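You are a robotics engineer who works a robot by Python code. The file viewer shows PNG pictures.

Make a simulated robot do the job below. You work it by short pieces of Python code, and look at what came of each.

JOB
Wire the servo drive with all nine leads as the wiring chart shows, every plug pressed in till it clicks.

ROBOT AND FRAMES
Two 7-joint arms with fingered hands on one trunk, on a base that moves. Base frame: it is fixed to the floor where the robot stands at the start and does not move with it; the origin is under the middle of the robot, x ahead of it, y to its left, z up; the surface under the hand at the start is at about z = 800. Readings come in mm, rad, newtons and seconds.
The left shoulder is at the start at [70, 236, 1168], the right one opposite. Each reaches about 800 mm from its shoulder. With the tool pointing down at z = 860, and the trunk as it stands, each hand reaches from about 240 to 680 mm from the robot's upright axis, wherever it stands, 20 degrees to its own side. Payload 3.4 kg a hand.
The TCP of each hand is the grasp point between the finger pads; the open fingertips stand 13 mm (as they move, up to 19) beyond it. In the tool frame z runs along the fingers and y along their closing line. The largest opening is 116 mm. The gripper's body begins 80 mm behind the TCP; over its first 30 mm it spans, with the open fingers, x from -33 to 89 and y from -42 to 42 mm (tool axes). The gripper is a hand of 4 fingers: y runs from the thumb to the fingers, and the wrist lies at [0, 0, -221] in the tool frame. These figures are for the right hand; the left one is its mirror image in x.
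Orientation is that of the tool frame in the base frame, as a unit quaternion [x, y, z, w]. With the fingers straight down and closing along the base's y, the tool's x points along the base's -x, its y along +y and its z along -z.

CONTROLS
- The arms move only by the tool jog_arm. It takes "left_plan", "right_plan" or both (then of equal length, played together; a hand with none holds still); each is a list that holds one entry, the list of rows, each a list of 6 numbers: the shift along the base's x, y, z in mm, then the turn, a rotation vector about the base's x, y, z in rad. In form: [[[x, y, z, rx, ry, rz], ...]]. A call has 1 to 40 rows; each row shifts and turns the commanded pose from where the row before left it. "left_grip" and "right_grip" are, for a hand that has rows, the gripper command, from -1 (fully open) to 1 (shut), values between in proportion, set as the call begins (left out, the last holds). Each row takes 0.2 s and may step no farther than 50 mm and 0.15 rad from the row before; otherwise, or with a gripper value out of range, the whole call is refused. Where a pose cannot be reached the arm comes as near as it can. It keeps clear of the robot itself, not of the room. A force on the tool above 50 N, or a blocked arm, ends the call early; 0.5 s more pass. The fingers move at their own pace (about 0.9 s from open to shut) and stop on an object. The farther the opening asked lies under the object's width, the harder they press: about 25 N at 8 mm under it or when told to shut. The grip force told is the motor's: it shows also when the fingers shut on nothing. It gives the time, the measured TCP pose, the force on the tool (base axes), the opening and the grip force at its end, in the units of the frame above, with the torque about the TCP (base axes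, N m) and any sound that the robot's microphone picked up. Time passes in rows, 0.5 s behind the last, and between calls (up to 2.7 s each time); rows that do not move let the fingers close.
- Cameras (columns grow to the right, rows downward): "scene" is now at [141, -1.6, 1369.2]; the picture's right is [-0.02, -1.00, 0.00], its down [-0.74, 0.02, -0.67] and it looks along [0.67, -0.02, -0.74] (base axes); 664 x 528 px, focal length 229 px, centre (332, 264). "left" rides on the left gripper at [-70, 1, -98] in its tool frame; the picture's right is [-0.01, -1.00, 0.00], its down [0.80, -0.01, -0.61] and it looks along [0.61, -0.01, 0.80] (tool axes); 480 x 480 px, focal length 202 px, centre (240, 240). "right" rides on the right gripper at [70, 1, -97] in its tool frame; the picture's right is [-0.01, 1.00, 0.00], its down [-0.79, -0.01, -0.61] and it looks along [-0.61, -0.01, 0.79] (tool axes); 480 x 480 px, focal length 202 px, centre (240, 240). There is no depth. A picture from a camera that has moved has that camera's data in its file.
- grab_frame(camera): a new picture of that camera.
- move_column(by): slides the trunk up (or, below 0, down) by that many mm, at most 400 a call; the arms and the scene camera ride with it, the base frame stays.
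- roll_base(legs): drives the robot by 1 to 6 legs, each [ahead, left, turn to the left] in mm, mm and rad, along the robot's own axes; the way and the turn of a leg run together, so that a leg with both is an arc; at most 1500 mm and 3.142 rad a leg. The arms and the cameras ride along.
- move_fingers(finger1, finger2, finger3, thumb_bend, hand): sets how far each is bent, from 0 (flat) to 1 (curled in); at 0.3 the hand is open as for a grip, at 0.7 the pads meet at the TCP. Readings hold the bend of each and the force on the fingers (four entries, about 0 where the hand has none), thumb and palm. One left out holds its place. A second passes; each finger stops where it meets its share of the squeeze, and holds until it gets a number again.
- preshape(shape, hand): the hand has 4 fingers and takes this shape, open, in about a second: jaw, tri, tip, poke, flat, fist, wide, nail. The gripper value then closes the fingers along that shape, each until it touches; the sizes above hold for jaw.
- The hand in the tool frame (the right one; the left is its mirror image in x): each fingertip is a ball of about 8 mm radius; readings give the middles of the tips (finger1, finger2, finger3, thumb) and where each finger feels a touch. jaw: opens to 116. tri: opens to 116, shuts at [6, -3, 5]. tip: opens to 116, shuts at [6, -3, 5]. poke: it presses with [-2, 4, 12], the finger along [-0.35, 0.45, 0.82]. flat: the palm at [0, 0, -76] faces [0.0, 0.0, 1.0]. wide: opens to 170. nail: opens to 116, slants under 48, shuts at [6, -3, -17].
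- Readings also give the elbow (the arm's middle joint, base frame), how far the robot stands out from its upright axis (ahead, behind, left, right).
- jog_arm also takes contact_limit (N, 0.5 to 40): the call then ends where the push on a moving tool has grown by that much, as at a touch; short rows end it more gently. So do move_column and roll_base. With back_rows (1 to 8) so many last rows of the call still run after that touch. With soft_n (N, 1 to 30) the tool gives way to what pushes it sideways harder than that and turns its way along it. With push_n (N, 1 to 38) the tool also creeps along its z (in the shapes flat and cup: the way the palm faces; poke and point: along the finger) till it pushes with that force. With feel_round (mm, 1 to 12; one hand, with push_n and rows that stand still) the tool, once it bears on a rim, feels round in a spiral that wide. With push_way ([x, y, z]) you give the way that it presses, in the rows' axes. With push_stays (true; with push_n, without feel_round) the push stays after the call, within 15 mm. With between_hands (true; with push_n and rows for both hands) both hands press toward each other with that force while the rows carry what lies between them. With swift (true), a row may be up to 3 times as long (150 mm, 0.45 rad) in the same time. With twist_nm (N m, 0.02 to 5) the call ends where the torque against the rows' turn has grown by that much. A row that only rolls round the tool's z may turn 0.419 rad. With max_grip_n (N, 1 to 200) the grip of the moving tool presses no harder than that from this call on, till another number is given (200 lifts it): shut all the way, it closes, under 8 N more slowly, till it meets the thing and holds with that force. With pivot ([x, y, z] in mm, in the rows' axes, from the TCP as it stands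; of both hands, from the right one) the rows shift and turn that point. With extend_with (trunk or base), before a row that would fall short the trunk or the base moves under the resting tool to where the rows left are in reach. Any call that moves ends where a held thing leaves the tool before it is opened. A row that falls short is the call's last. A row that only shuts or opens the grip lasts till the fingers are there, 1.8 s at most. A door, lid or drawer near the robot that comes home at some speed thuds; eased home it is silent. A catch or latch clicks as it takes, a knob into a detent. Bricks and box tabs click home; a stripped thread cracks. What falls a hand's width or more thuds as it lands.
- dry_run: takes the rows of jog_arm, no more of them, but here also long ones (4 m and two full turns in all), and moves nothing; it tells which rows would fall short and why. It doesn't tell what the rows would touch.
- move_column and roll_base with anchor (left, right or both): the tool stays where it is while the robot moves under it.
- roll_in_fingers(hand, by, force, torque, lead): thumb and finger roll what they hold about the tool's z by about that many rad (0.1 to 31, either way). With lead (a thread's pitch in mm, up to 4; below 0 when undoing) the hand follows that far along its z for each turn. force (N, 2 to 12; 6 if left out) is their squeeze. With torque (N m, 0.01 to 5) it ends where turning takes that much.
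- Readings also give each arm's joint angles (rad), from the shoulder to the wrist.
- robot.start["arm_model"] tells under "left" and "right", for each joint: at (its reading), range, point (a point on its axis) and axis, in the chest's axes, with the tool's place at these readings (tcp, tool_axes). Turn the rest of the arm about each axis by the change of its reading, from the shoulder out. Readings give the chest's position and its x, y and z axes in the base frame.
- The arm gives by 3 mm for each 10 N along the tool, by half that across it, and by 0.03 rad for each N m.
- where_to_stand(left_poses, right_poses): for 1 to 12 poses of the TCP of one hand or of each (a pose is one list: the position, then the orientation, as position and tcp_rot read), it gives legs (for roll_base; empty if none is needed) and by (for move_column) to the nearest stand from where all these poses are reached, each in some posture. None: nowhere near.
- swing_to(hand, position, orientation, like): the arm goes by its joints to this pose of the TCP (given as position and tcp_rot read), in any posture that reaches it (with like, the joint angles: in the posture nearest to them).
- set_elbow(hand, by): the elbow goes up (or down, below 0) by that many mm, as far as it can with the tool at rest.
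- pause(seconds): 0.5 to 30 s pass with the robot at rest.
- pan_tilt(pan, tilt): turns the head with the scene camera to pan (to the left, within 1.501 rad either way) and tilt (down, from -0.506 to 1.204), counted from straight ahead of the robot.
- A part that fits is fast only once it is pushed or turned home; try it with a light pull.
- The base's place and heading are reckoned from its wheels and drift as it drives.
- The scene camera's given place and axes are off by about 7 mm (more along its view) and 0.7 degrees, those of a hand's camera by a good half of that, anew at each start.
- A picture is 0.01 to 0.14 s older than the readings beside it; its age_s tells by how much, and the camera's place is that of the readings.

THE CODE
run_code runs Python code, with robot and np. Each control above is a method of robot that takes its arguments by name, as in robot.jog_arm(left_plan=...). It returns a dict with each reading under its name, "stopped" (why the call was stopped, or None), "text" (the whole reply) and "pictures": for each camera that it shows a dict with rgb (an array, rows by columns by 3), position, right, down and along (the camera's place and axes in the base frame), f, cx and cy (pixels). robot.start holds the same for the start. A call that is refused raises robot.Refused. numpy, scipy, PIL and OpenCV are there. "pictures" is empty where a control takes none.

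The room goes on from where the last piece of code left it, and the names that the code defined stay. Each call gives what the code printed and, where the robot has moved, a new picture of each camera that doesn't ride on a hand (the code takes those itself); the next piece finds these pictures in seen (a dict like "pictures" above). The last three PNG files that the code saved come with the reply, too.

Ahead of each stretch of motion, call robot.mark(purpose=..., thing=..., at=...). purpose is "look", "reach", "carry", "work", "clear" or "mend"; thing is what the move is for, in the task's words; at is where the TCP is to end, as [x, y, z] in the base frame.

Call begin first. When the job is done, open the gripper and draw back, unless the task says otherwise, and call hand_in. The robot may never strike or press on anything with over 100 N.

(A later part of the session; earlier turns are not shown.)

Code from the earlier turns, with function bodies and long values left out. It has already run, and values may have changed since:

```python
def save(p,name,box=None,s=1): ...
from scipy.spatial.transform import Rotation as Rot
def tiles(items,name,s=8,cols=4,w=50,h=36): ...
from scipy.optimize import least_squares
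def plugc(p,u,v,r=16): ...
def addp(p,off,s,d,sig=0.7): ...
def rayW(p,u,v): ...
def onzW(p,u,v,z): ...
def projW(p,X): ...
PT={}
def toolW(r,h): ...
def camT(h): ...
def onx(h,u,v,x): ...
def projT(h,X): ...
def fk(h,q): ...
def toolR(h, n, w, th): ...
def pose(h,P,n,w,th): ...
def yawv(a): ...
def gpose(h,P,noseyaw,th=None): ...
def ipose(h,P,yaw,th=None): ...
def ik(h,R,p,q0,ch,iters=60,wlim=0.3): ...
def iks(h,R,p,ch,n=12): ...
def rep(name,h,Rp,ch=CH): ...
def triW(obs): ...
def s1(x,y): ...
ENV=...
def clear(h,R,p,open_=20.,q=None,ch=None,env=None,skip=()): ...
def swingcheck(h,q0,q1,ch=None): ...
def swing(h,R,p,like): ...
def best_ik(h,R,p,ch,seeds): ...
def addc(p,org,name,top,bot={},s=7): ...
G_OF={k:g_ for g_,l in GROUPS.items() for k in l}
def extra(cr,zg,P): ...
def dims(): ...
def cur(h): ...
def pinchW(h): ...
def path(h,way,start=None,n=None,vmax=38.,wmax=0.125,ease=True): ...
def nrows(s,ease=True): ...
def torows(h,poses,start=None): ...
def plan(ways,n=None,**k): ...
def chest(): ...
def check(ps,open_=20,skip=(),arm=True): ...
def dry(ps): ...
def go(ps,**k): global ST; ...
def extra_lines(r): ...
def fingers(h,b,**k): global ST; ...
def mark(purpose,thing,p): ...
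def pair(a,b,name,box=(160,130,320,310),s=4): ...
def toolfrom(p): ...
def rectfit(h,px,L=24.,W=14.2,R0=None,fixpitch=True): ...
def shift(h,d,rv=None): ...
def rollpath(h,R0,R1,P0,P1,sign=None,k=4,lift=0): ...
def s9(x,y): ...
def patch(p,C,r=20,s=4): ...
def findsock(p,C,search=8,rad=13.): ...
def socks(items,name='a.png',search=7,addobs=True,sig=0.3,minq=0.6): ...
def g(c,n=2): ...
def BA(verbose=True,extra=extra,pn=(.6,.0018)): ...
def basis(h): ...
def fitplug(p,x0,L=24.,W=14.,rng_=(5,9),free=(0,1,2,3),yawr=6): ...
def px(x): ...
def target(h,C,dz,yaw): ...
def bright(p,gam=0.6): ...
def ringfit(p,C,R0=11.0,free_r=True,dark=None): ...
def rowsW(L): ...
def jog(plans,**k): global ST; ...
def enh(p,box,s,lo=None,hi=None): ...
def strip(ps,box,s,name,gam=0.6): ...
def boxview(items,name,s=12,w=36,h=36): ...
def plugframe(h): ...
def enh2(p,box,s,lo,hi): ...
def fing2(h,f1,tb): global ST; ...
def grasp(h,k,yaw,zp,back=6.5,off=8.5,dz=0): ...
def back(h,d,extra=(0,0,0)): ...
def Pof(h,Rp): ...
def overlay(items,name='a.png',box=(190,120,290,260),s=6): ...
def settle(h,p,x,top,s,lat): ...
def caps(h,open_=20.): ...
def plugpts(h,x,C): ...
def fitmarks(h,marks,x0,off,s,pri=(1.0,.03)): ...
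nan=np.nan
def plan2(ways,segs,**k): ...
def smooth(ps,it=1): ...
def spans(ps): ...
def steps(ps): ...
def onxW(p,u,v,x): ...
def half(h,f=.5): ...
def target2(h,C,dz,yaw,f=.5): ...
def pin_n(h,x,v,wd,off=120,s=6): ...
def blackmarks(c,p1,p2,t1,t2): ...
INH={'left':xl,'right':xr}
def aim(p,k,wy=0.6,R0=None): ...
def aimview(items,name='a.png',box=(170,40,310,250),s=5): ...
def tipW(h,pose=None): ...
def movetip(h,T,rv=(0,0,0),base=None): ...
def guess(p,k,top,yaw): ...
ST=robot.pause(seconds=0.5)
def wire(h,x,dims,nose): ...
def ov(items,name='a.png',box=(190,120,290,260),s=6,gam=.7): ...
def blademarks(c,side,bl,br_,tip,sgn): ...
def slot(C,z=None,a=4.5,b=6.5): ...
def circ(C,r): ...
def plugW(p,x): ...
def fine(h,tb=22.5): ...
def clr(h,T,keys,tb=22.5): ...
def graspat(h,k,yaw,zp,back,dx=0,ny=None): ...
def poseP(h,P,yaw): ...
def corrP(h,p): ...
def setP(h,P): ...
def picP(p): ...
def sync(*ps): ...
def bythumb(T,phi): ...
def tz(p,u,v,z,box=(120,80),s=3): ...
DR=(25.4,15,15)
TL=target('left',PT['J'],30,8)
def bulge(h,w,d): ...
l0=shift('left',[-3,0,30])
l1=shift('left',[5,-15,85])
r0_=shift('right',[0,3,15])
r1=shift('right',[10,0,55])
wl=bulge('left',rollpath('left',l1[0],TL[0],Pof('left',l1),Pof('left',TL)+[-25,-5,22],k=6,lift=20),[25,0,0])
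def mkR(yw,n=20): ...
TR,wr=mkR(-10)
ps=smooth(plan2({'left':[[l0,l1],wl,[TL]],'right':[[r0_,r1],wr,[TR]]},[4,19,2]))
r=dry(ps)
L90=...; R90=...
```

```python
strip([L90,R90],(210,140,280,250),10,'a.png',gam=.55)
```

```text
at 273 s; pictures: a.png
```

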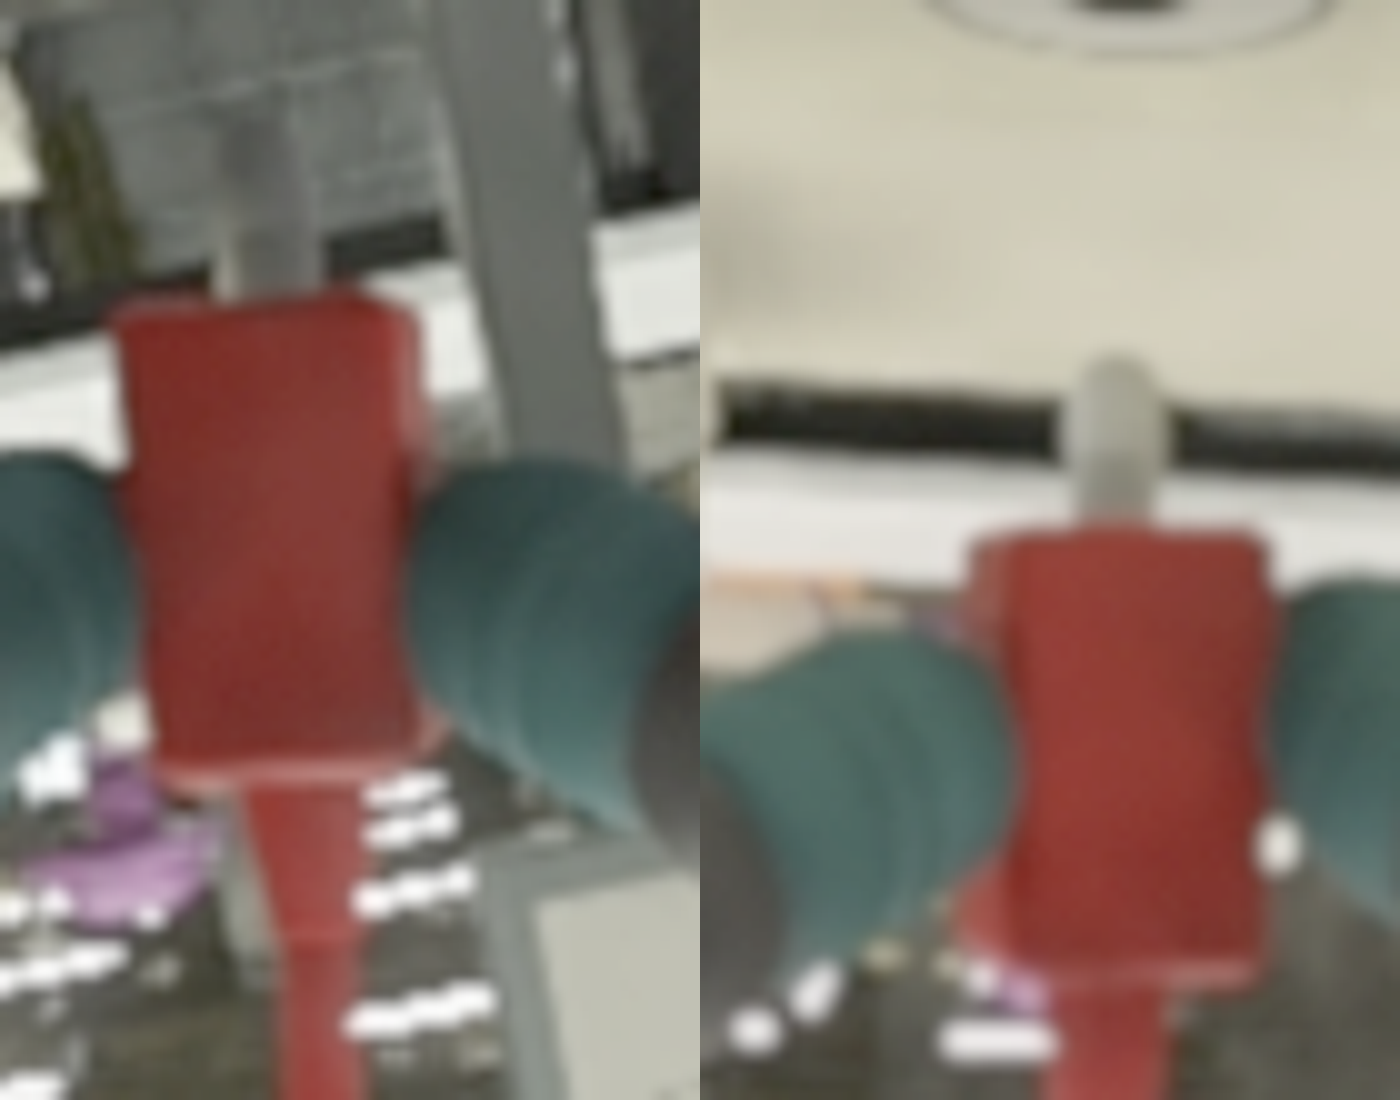

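```python
NOSE={'left':10.,'right':10.}
def roundmarks(c,side,sgn,pb,tip,nb,ne,H=15,W=15,NL=10.):
    m=[((12.7,-W/2,0),c[0]),((12.7,W/2,0),c[1]),((-12.7,W/2,0),c[2]),((-12.7,-W/2,0),c[3]),((14.7,0,-H/2),(pb,nan)),((12.7+NL,0,-H/2),tip),((-14.5,0,-H/2),(nb,nan)),((-22,0,-H/2),(ne,nan))]
    if side is not None: m.append(((5,(W/2-.3)*sgn,-H+.7),(side,nan)))
    return m
xl=fitmarks('left',roundmarks([(114,303),(392,288),(423,772),(156,785)],432,1,268,(256,105),306,321),np.array([2.3,-3,4,-.08,0,.12]),np.array([210,140]),10,pri=(2,.08))
xr=fitmarks('right',roundmarks([(305,526),(572,530),(568,982),(310,982)],262,-1,415,(415,352),408,nan),np.array([-1,7,2,0,0,-.2]),np.array([210,140]),10,pri=(2,.08))
INH['left']=xl;INH['right']=xr
def tipW(h,pose=None):
    R,p=pose or cur(h); Rp,o=plugframe(h); return p+R@(o+NOSE[h]*Rp[:,0])
def movetip(h,T,rv=(0,0,0),base=None):
    R,p=base or cur(h); Rp,o=plugframe(h); R2=Rot.from_rotvec(np.radians(rv)).as_matrix()@R
    return R2,np.array(T,float)-R2@(o+NOSE[h]*Rp[:,0])
def aim2(p,k):
    h=p['cam']; dark=G_OF[k]!='drive'; C,rad=ringfit(p,PT[k],dark=dark); R0=11.2 if dark else 10.95
    o,_=rayW(p,0,0); C2=o+(C-o)*R0/rad; T=toolfrom(p); tip=tipW(h,T); n=T[0]@plugframe(h)[0][:,0]
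    print(h,k,'ring',C,'r %.2f'%rad,'by size',C2,'map',PT[k],'\n   tip',tip,'lean',np.degrees(n[:2]),'pinch',picP(p),'cam',o)
    return dict(C=C,C2=C2,rad=rad,tip=tip,n=n)
def cross(a): q=np.array([a['tip'][0],a['tip'][1],a['C'][2]]); return [[q-[2,0,0],q+[2,0,0]],[q-[0,2,0],q+[0,2,0]],circ(a['C'],a['rad']),circ(a['C'],3)]
aL=aim2(L90,'J');aR=aim2(R90,'FOOT')
ov([(L90,xl,DR,10,cross(aL)),(R90,xr,DR,10,cross(aR))],box=(190,90,290,250),s=6)
```

```text
left [s 2.7 lat -4.2 top 4.0 yaw -4.2 pitch -5.4] roll 9.8 res 0.68
right [s -1.5 lat 7.7 top 2.1 yaw 0.6 pitch -2.9] roll -11.0 res 0.68
left J ring [643.9 -25.5 869.3] r 9.81 by size [658.2 -25.4 863.8] map [637.2 -20.3 869.3] 
   tip [636.7 -20.6 890.6] lean [-5.5  7.5] pinch [635.4 -21.4 917. ] cam [520.4 -26.5 916.8]
right FOOT ring [ 627.4 -357.   859. ] r 11.30 by size [ 626.3 -357.1  859.4] map [ 624.8 -356.5  859. ] 
   tip [ 623.3 -357.   880. ] lean [-2.7 -3. ] pinch [ 619.3 -362.3  902. ] cam [ 503.7 -366.1  902.3]
at 273 s; pictures: a.png
```

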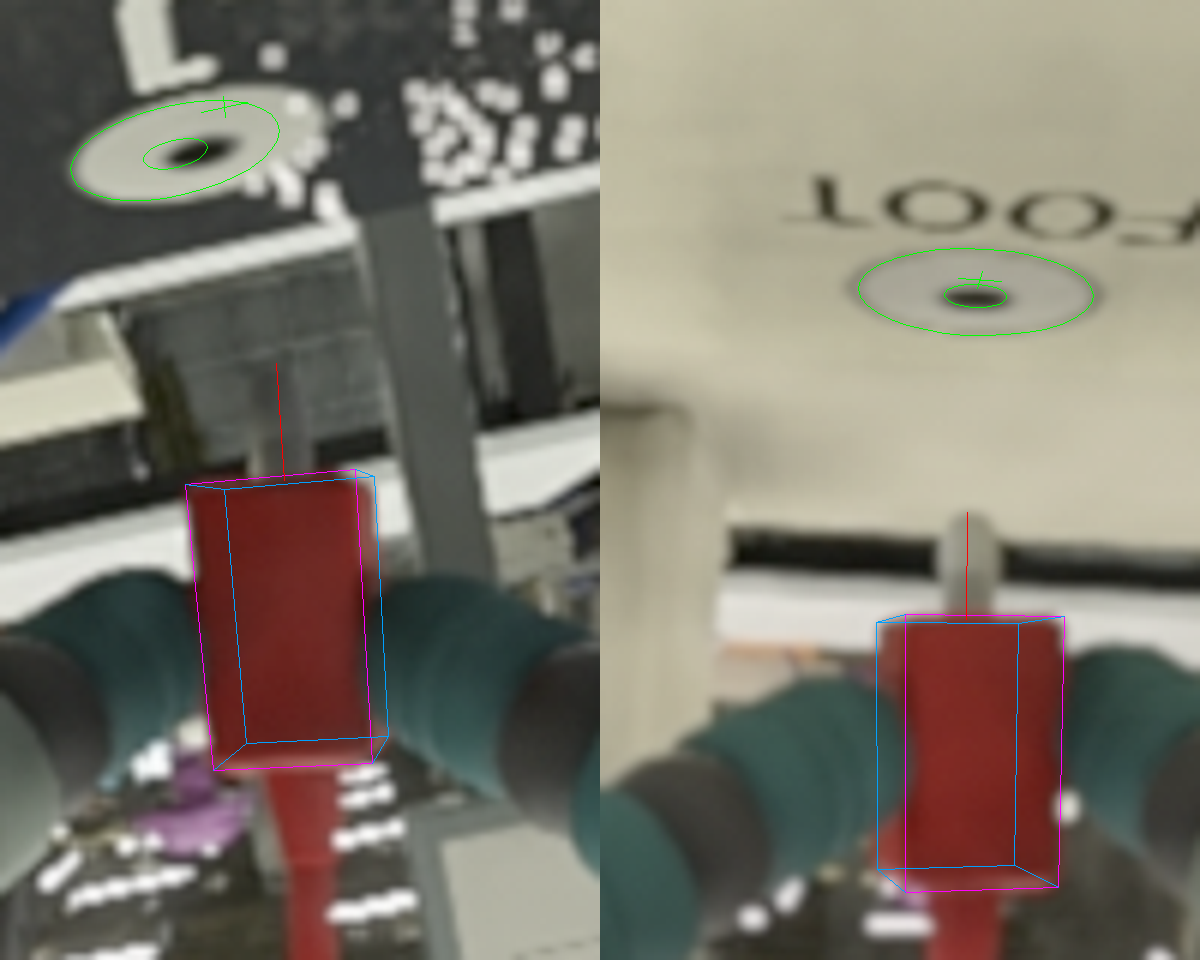

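```python
def ringpts(p,uv,C0,R0,hole=None,zs=1.5):
    uv=np.array(uv,float)
    def f(x):
        P=np.array([onzW(p,u,v,x[2]) for u,v in uv]); e=(np.linalg.norm(P[:,:2]-x[:2],axis=1)-R0)/.25
        return np.concatenate([e,[(x[2]-C0[2])/zs]]+([(projW(p,x)-hole)/.4] if hole is not None else []))
    r_=least_squares(f,C0); return r_.x,np.abs(r_.fun).max()
Z=lambda L,off=(190,90),s=6:[(off[0]+u/s,off[1]+v/s) for u,v in L]
CJ,e=ringpts(L90,Z([(69,172),(329,113),(140,206),(250,84),(120,118),(210,197)]),PT['J'],10.95,hole=np.array(Z([(198,149)])[0])); print(CJ,e)
offL=CJ-aL['tip']; offR=(aR['C']+aR['C2'])/2-aR['tip']; print(offL,offR)
tl=movetip('left',tipW('left')+offL+[-.7,0,3.5],(-7,-1,0)); tr=movetip('right',tipW('right')+offR+[-.7,0,3.5],(2.8,-1,0))
ps=plan({'left':[tl],'right':[tr]},n=4); check(ps)
go(ps)
L91=g('left',3);R91=g('right',3)
aL=aim2(L91,'J');aR=aim2(R91,'FOOT')
ov([(L91,xl,DR,10,cross(aL)),(R91,xr,DR,10,cross(aR))],box=(200,120,290,250),s=7)
strip([L91,R91],(205,125,280,200),9,'b.png')
```

```text
[634.5 -23.5 873. ] 2.453903389068349
[ -2.2  -3.  -17.6] [  3.6  -0.1 -20.9]
left 4 rows; clearance (15.0, 'drive', 'cam', 3) margin 0.44 err 0.0 [0.81, 0.57, -1.6, 1.97, -0.33, -1.47, 0.02]
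right 4 rows; clearance (15.9, 'mach', 'tip', 3) margin 0.33 err 0.0 [0.86, 1.24, -1.67, 2.13, -0.39, -0.91, 0.25]
left pinch [630.  -20.8 903. ] err [-0.   0.4  2.7] [0.4 0.2 0. ] F [-0.2  0.4 -0.6] q [0.98, 0.55, -1.77, 1.98, -0.24, -1.52, 0.13]
right pinch [ 622.1 -362.4  883.6] err [-0.1  1.4  0.1] [0.2 0.1 0. ] F [ 0.6 -0.7 -0.8] q [1.06, 1.24, -1.88, 2.14, -0.39, -0.93, 0.31]
left J ring [633.2 -22.8 869.3] r 10.32 by size [640.3 -22.6 867.3] map [637.2 -20.3 869.3] 
   tip [632.2 -23.2 876.7] lean [-4.8  0.7] pinch [630.6 -20.9 903. ] cam [515.6 -26.4 901.9]
right FOOT ring [ 626.6 -357.9  859. ] r 11.25 by size [ 626.  -357.9  859.1] map [ 624.8 -356.5  859. ] 
   tip [ 625.9 -357.3  862.2] lean [-1.9  0.1] pinch [ 621.7 -363.7  883.8] cam [ 506.1 -367.9  882.3]
at 274 s; pictures: scene, a.png, b.png
```

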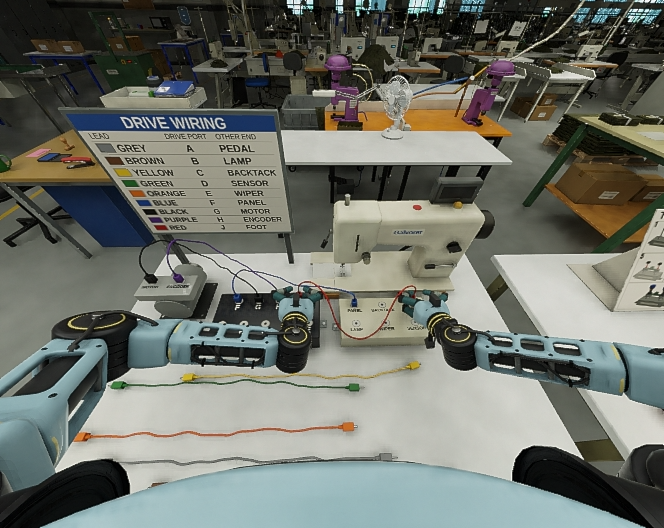

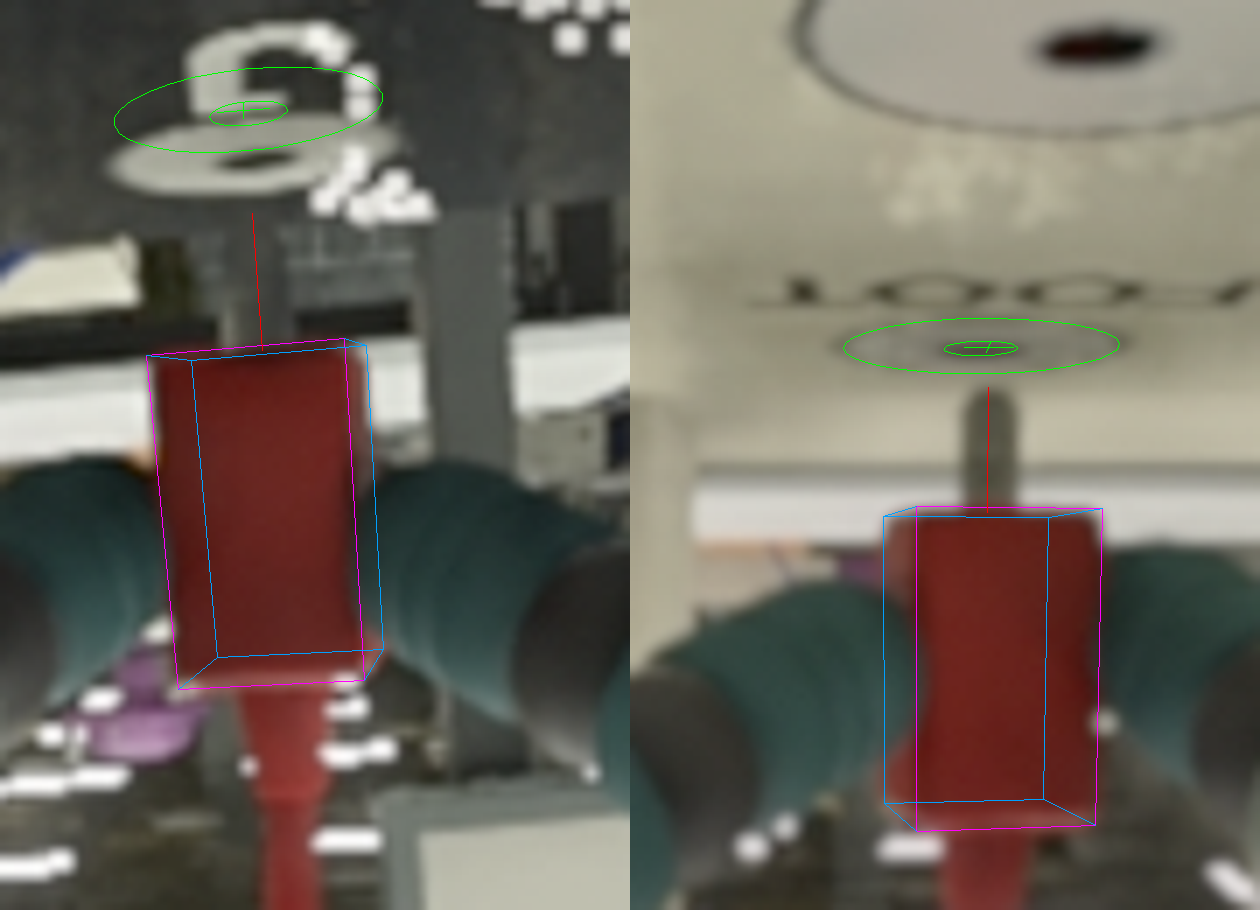

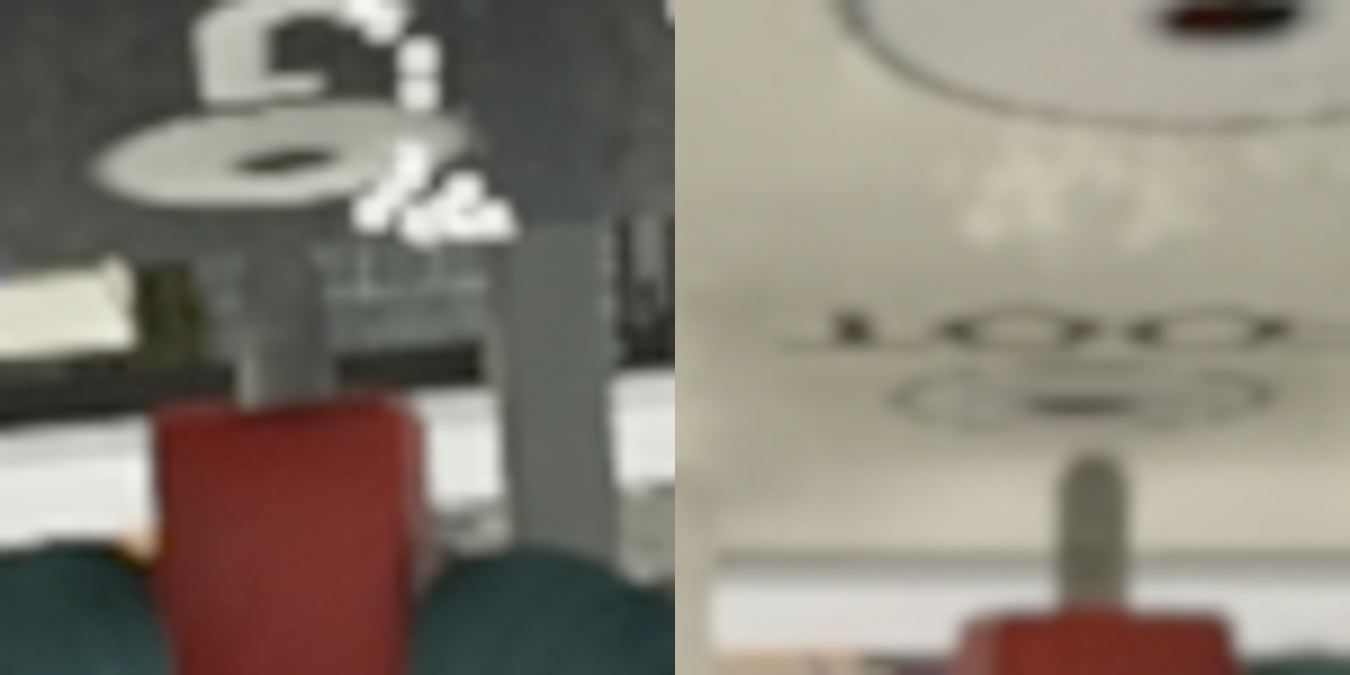

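```python
Z=lambda L,off,s:[(off[0]+u/s,off[1]+v/s) for u,v in L]
CJ,e=ringpts(L91,Z([(92,173),(472,127),(200,207),(300,102),(180,119),(340,196)],(205,125),9),np.array([635,-23,872.5]),10.95,hole=np.array(Z([(287,158)],(205,125),9)[0]),zs=3); print(CJ,e,CJ-aL['tip'])
for z in (871,872,873):
    C0=onzW(L91,*Z([(287,158)],(205,125),9)[0],z); print(z,ringfit(L91,C0,dark=False))
for z in (858,859,860):
    C0=onzW(R91,*Z([(1082-675,402)],(205,125),9)[0],z); print(z,ringfit(R91,C0,dark=True))
```

```text
[629.5 -22.7 873.4] 1.1774257332492652 [-2.7  0.5 -3.3]
871 (array([639.9, -22.7, 871. ]), np.float64(10.979512410913252))
872 (array([635.9, -22.8, 872. ]), np.float64(10.63421324745131))
873 (array([632. , -22.9, 873. ]), np.float64(10.281681207155167))
858 (array([ 631.7, -357.4,  858. ]), np.float64(11.732858133739605))
859 (array([ 626.6, -357.8,  859. ]), np.float64(11.243477337643302))
860 (array([ 621.7, -358.2,  860. ]), np.float64(10.823136462337759))
at 274 s; pictures: none, as the robot has not moved
```

```python
strip([L91,R91],(40,0,440,240),2,'a.png',gam=.7)
for k in 'CDEHJ': print(k,projW(L91,PT[k]+[0,-2.5,2.5]))
for k in ('SENSOR','FOOT','WIPER','BACKTACK'): print(k,projW(R91,PT[k]))
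```

```text
C [692.8  -0.9]
D [389.7  26.2]
E [83.  55.2]
H [342.8 133.5]
J [235.9 143.2]
SENSOR [273.2 124.4]
FOOT [252.7 169.2]
WIPER [570.5 127.5]
BACKTACK [400.3 169.7]
at 274 s; pictures: a.png
```

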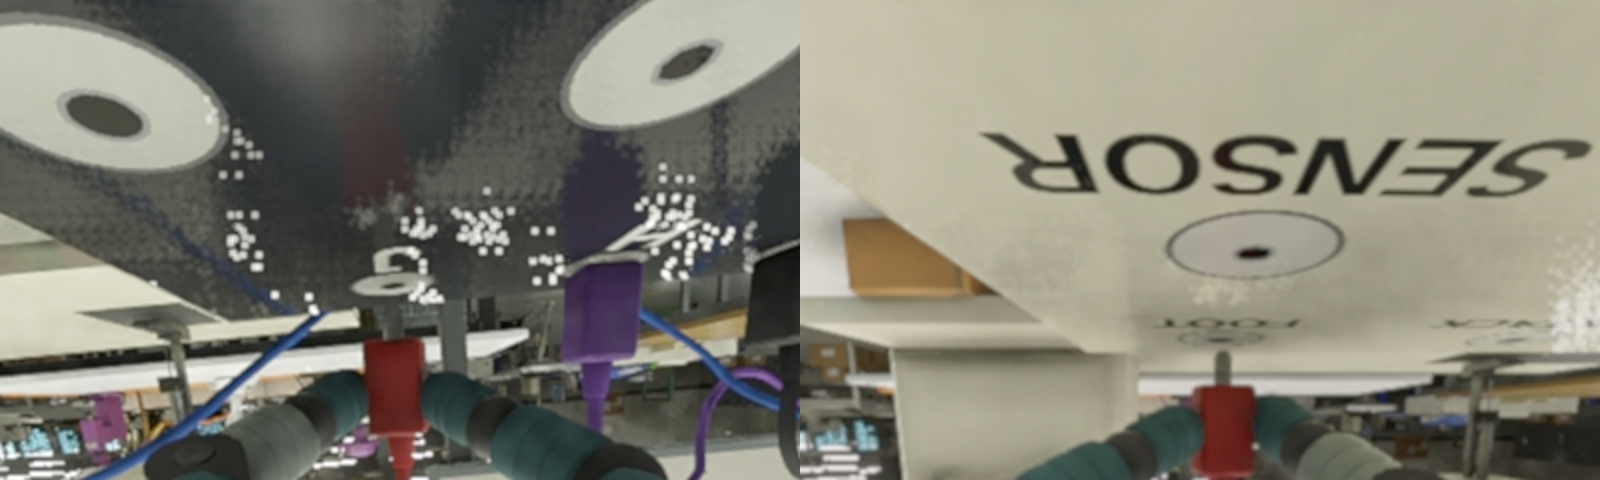

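```python
def pnp(p,obs,k,sr=.004,st=6):
    """shift of the map in this picture's frame; returns socket k's place in that frame"""
    o,_=rayW(p,0,0)
    def M(x,X): return o+Rot.from_rotvec(x[3:]).apply(X-o)+x[:3]
    def f(x):
        e=[(projW(p,M(x,PT[n]))-np.array(uv))/np.hypot(.4,.35*202/np.linalg.norm(PT[n]-o)) for n,uv in obs.items()]
        return np.concatenate(e+[x[:3]/st,x[3:]/sr])
    r_=least_squares(f,np.zeros(6),x_scale=[1,1,1,.01,.01,.01]); C=M(r_.x,PT[k]); cov=np.linalg.inv(r_.jac.T@r_.jac)
    print(p['cam'],'shift',r_.x[:3],np.degrees(r_.x[3:]),'sd',np.sqrt(np.diag(cov))[:3],'res',r_.fun[:-6].round(1),'->',k,C,'offset',C-tipW(p['cam'],toolfrom(p))); return C
CJ=pnp(L91,{'E':(91.5,57.5),'D':(382.5,31),'J':(236.9,142.6)},'J')
CF=pnp(R91,{'SENSOR':(266.5,126),'BACKTACK':(390,170.5),'FOOT':(250.2,169.7)},'FOOT')
```

```text
left shift [ 2.4 -2.3  1.6] [ 0.1 -0.   0.1] sd [0.3 0.3 0.3] res [ 0.3  0.3  0.2 -0.3 -0.8  0. ] -> J [639.6 -22.5 870.9] offset [ 7.3  0.8 -5.8]
right shift [ 5.9 -0.9 -1.7] [ 0.2 -0.2 -0.2] sd [0.8 0.4 0.5] res [-0.2  1.4  0.5 -0.7 -0.4 -0.8] -> FOOT [ 630.9 -357.6  857.8] offset [ 5.  -0.3 -4.4]
at 274 s; pictures: none, as the robot has not moved
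```

```python
for p in (R90,R91):
    for k in ('SENSOR','FOOT','BACKTACK','WIPER'):
        uv=projW(p,PT[k])
        if 15<uv[0]<465 and 15<uv[1]<465:
            C,r_=ringfit(p,PT[k],dark=True); print(k,C,'%.2f'%r_,'d',(C-PT[k])[:2],projW(p,C))
    print(picP(p))
tiles([(bright(R91),390,170),(bright(R90),*projW(R90,PT['BACKTACK'])),(bright(R91),250,170),(bright(R90),*projW(R90,PT['FOOT']))],'a.png',s=8,cols=2,w=80,h=40); print(projW(R90,PT['BACKTACK']),projW(R90,PT['FOOT']))
save(R90,'b.png',box=(0,0,480,240),s=3)
```

```text
SENSOR [ 566.4 -356.3  859. ] 10.56 d [1.6 0.5] [275.4  60.7]
FOOT [ 627.4 -357.   859. ] 11.30 d [ 2.5 -0.5] [252.6 139.4]
BACKTACK [ 626.6 -271.   859. ] 11.04 d [ 2.2 -0. ] [397.1 148.2]
[ 619.3 -362.3  902. ]
SENSOR [ 565.9 -358.4  859. ] 11.26 d [ 1.1 -1.7] [266.5 126. ]
FOOT [ 626.6 -357.9  859. ] 11.25 d [ 1.7 -1.3] [250.1 169.8]
BACKTACK [ 622.7 -274.7  859. ] 10.39 d [-1.6 -3.7] [396.2 169.1]
[ 621.7 -363.7  883.8]
[400.3 146.9] [253.9 137.8]
at 274 s; pictures: a.png, b.png
```

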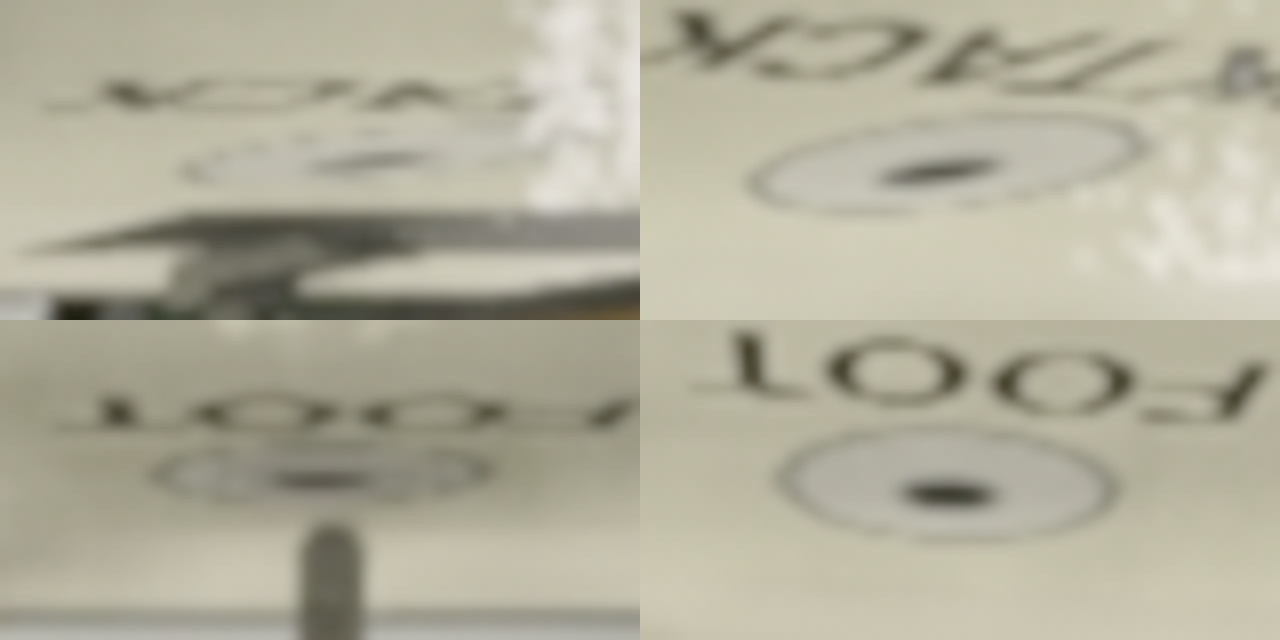

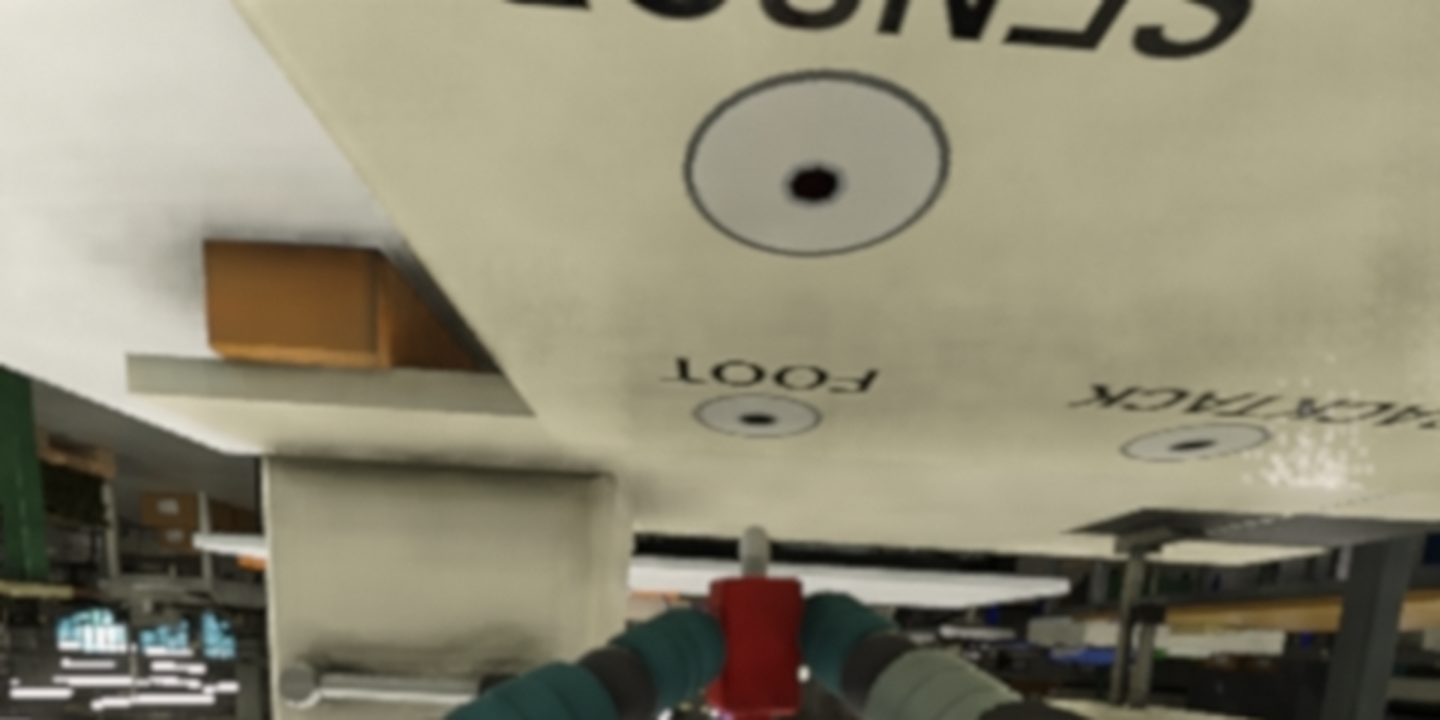

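```python
mark('work','red lead plugs into J and FOOT',shift('left',[5.7,.8,-11])[1])
jog({'left':[[3,.5,-1.2],[2.8,.3,-1.6],[0,0,-2],[0,0,-2],[0,0,-2],[0,0,-2],[0,0,-1]],'right':[[.2,-.6,0],[0,0,-.3],[0,0,-2],[0,0,-2],[0,0,-2],[0,0,-2],[0,0,-1]]},contact_limit=3.5)
L92=g('left',3);R92=g('right',3)
strip([L92,R92],(205,125,280,245),7,'b.png')
```

```text
left pinch [634.8 -18.1 892.7] F [-0.2 -1.2  0.2] mean [0. 0. 0.] M [-0.03, -0.01, 0.0] fing 6.1 5.2
right pinch [ 622.1 -362.7  877. ] F [ 0.1 -0.8  0.2] mean [0. 0. 0.] M [-0.02, -0.02, 0.01] fing 7.3 7.5
  > stopped in row 7 (left hand): the force on the tool changed by as much as was asked; the commanded pose now lies on the row's line, as far along as the tool got
at 276 s; pictures: scene, b.png
```

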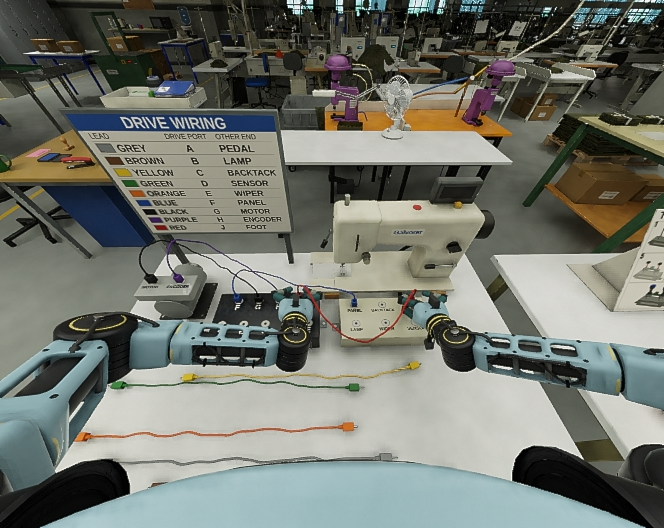

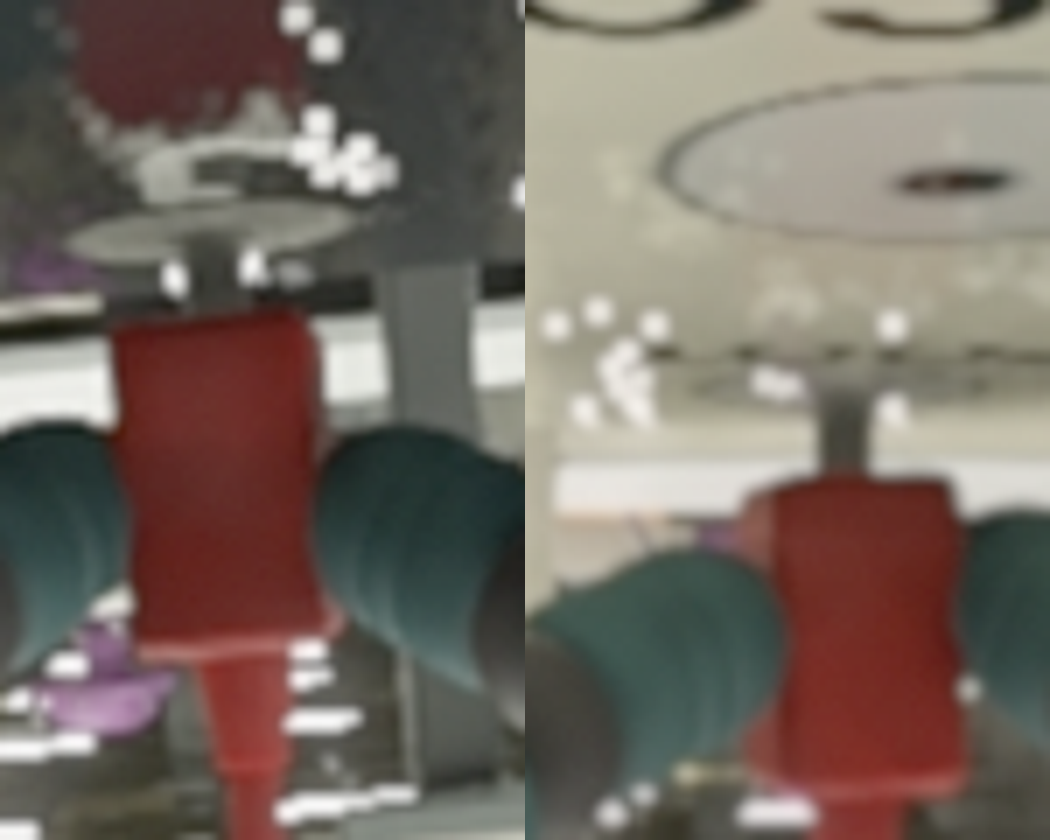

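```python
jog({'left':[[0,-.5,0]]+[[0,0,0]]*5,'right':[[0,-.3,0]]+[[0,0,0]]*5},push_n=4.5,push_way=[0,0,-1])
L93=g('left',3);R93=g('right',3)
strip([L93,R93],(205,125,280,245),7,'b.png')
```

```text
left pinch [635.6 -18.2 891.8] F [ 0.1 -1.5  4.3] mean [-0.2 -1.1  3.7] M [-0.04, -0.01, 0.02] fing 6.4 5.5
right pinch [ 622.1 -362.8  877.7] F [-1.2  0.3  4.6] mean [-0.3  0.1  3.7] M [0.01, 0.04, 0.01] fing 7.5 7.7
at 278 s; pictures: scene, b.png
```

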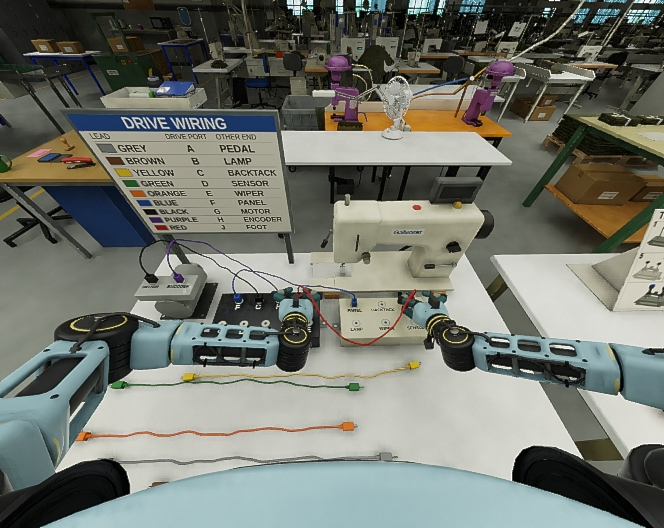

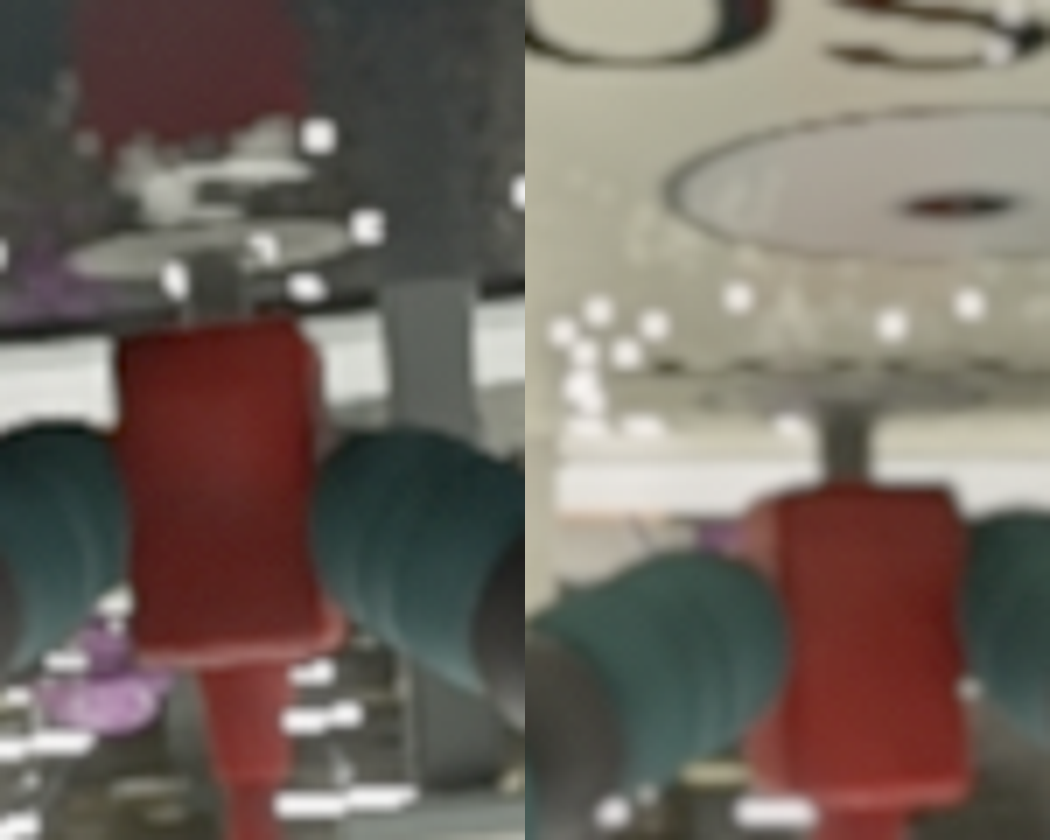

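```python
strip([L93,R93],(110,120,370,420),3,'a.png',gam=.8)
S93=g('scene',4); save(S93,'b.png',box=(260,265,460,365),s=7)
```

```text
at 278 s; pictures: a.png, b.png
```

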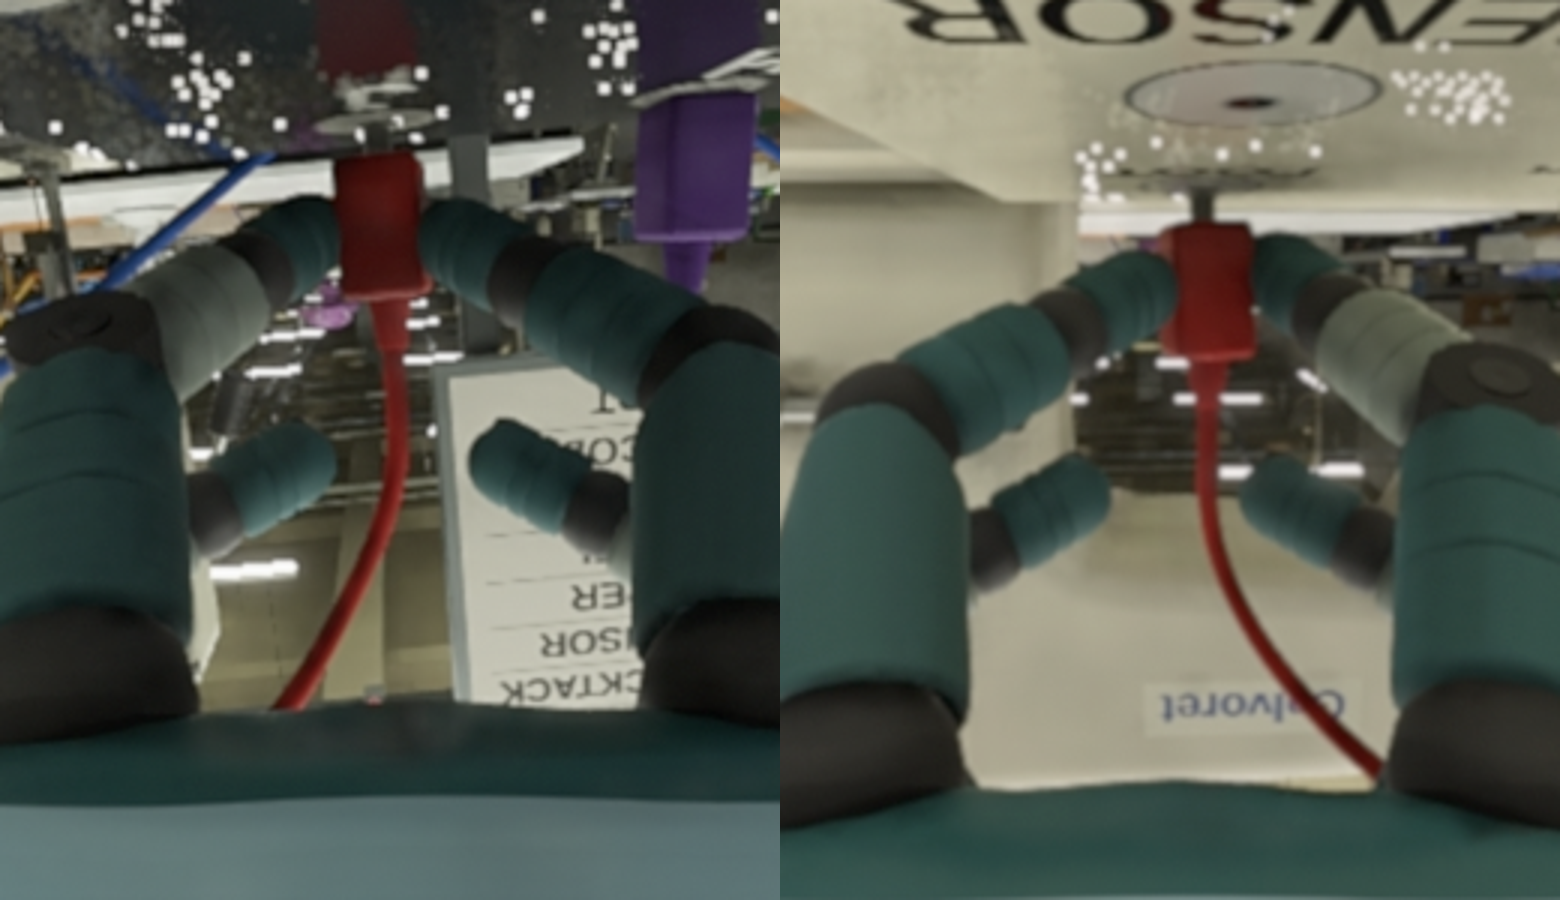

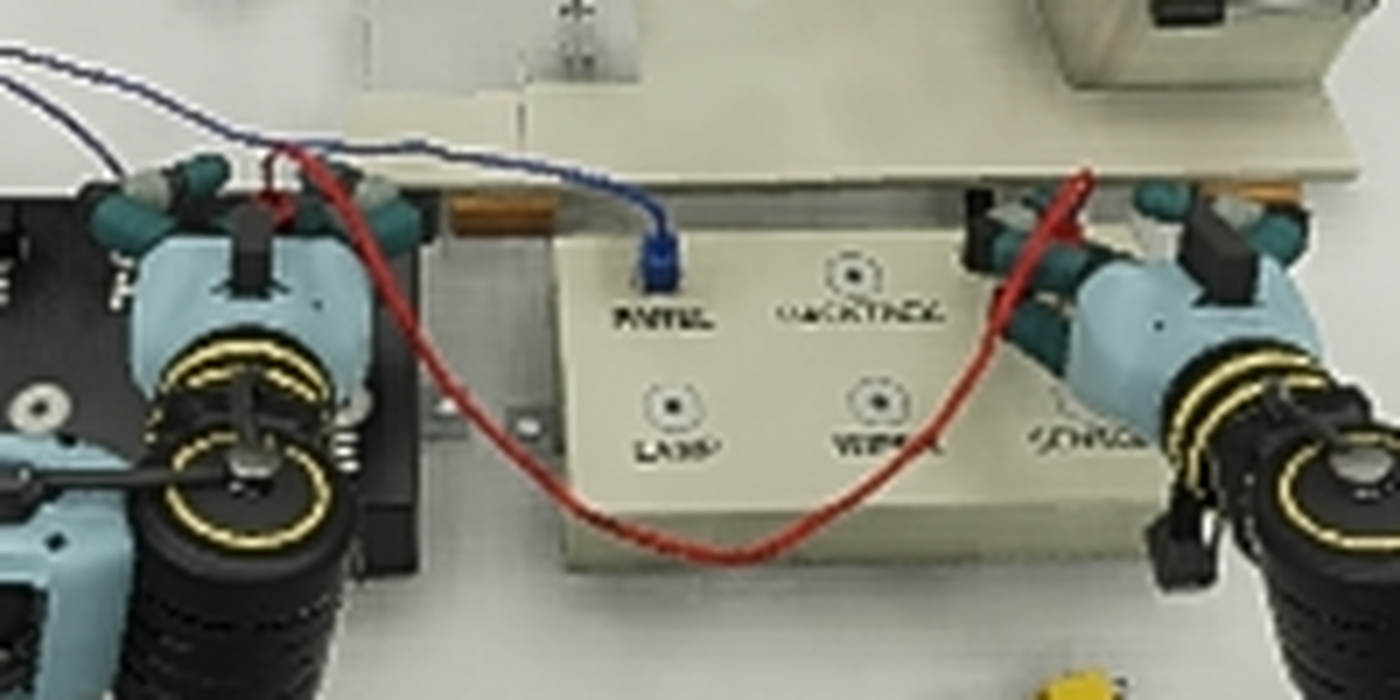

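```python
sync(L93,R93); del ENV['greenL']
GL=poseP('left',[378,328,816.5],94); GR=poseP('right',[378,-266,817],-90)
l1=shift('left',[-10,0,40]); r1=shift('right',[-10,0,45])
wl=bulge('left',rollpath('left',l1[0],GL[0],Pof('left',l1),Pof('left',GL)+[15,0,40],k=6,lift=25),[75,10,0])
wr=bulge('right',rollpath('right',r1[0],GR[0],Pof('right',r1),Pof('right',GR)+[10,0,40],k=6,lift=25),[35,0,0])
ps=smooth(plan2({'left':[[shift('left',[0,0,18]),l1],wl,[GL]],'right':[[shift('right',[0,0,18]),r1],wr,[GR]]},[3,19,3]))
steps(ps); check(ps,20); spans(ps); r=dry(ps)
print([clear('left',*t,20,env={k:ENV[k] for k in ('drive','pF','pG','pH','ped')}) for t in ps['left']][1::2])
print([clear('right',*t,20,env={k:ENV[k] for k in ('mach','pPANEL','head')}) for t in ps['right']][1::2])
```

```text
left 27 max step 31.7 turn 0.107
right 27 max step 21.3 turn 0.110
left 27 rows; clearance (8.5, 'table', 'tip', 26) margin 0.21 err 0.0 [0.73, 1.45, -1.63, 2.23, 0.64, -1.38, -1.98]
right 27 rows; clearance (8.7, 'table', 'spare', 26) margin 0.16 err 0.0 [1.28, 0.29, -2.18, 2.01, 1.16, -1.6, -1.23]
span [345, 345, 360, 390, 420, 448, 475, 501, 525, 548, 571, 591, 594, 594]
every row is in reach
left fingertips at the last pose, as now bent (base frame): [[666.0, 401.0, 812.0], [657.0, 357.0, 817.0], [699.0, 353.0, 817.0], [692.0, 397.0, 816.0]]
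right fingertips at the last pose, as now bent (base frame): [[561.0, -186.0, 812.0], [568.0, -141.0, 816.0], [608.0, -148.0, 815.0], [587.0, -186.0, 818.0]]
[(18.9, 'drive', 'cam'), (27.9, 'pH', 'tip'), (19.4, 'pH', 'tip'), (13.6, 'pH', 'tip'), (19.3, 'pG', 'tip'), (24.4, 'pF', 'tip'), (32.5, 'drive', 'tip'), (23.1, 'drive', 'tip'), (30.0, 'drive', 'tip'), (35.3, 'drive', 'spare'), (55.6, 'drive', 'spare'), (59.6, 'ped', 'spare'), (63.2, 'ped', 'spare')]
[(24.3, 'mach', 'cam'), (51.0, 'mach', 'tip'), (53.9, 'mach', 'tip'), (52.3, 'mach', 'tip'), (49.7, 'mach', 'tip'), (45.6, 'mach', 'tip'), (39.4, 'mach', 'tip'), (41.9, 'mach', 'tip'), (40.7, 'mach', 'tip'), (50.9, 'mach', 'spare'), (52.5, 'mach', 'spare'), (62.8, 'mach', 'spare'), (68.0, 'mach', 'spare')]
at 278 s; pictures: scene
```

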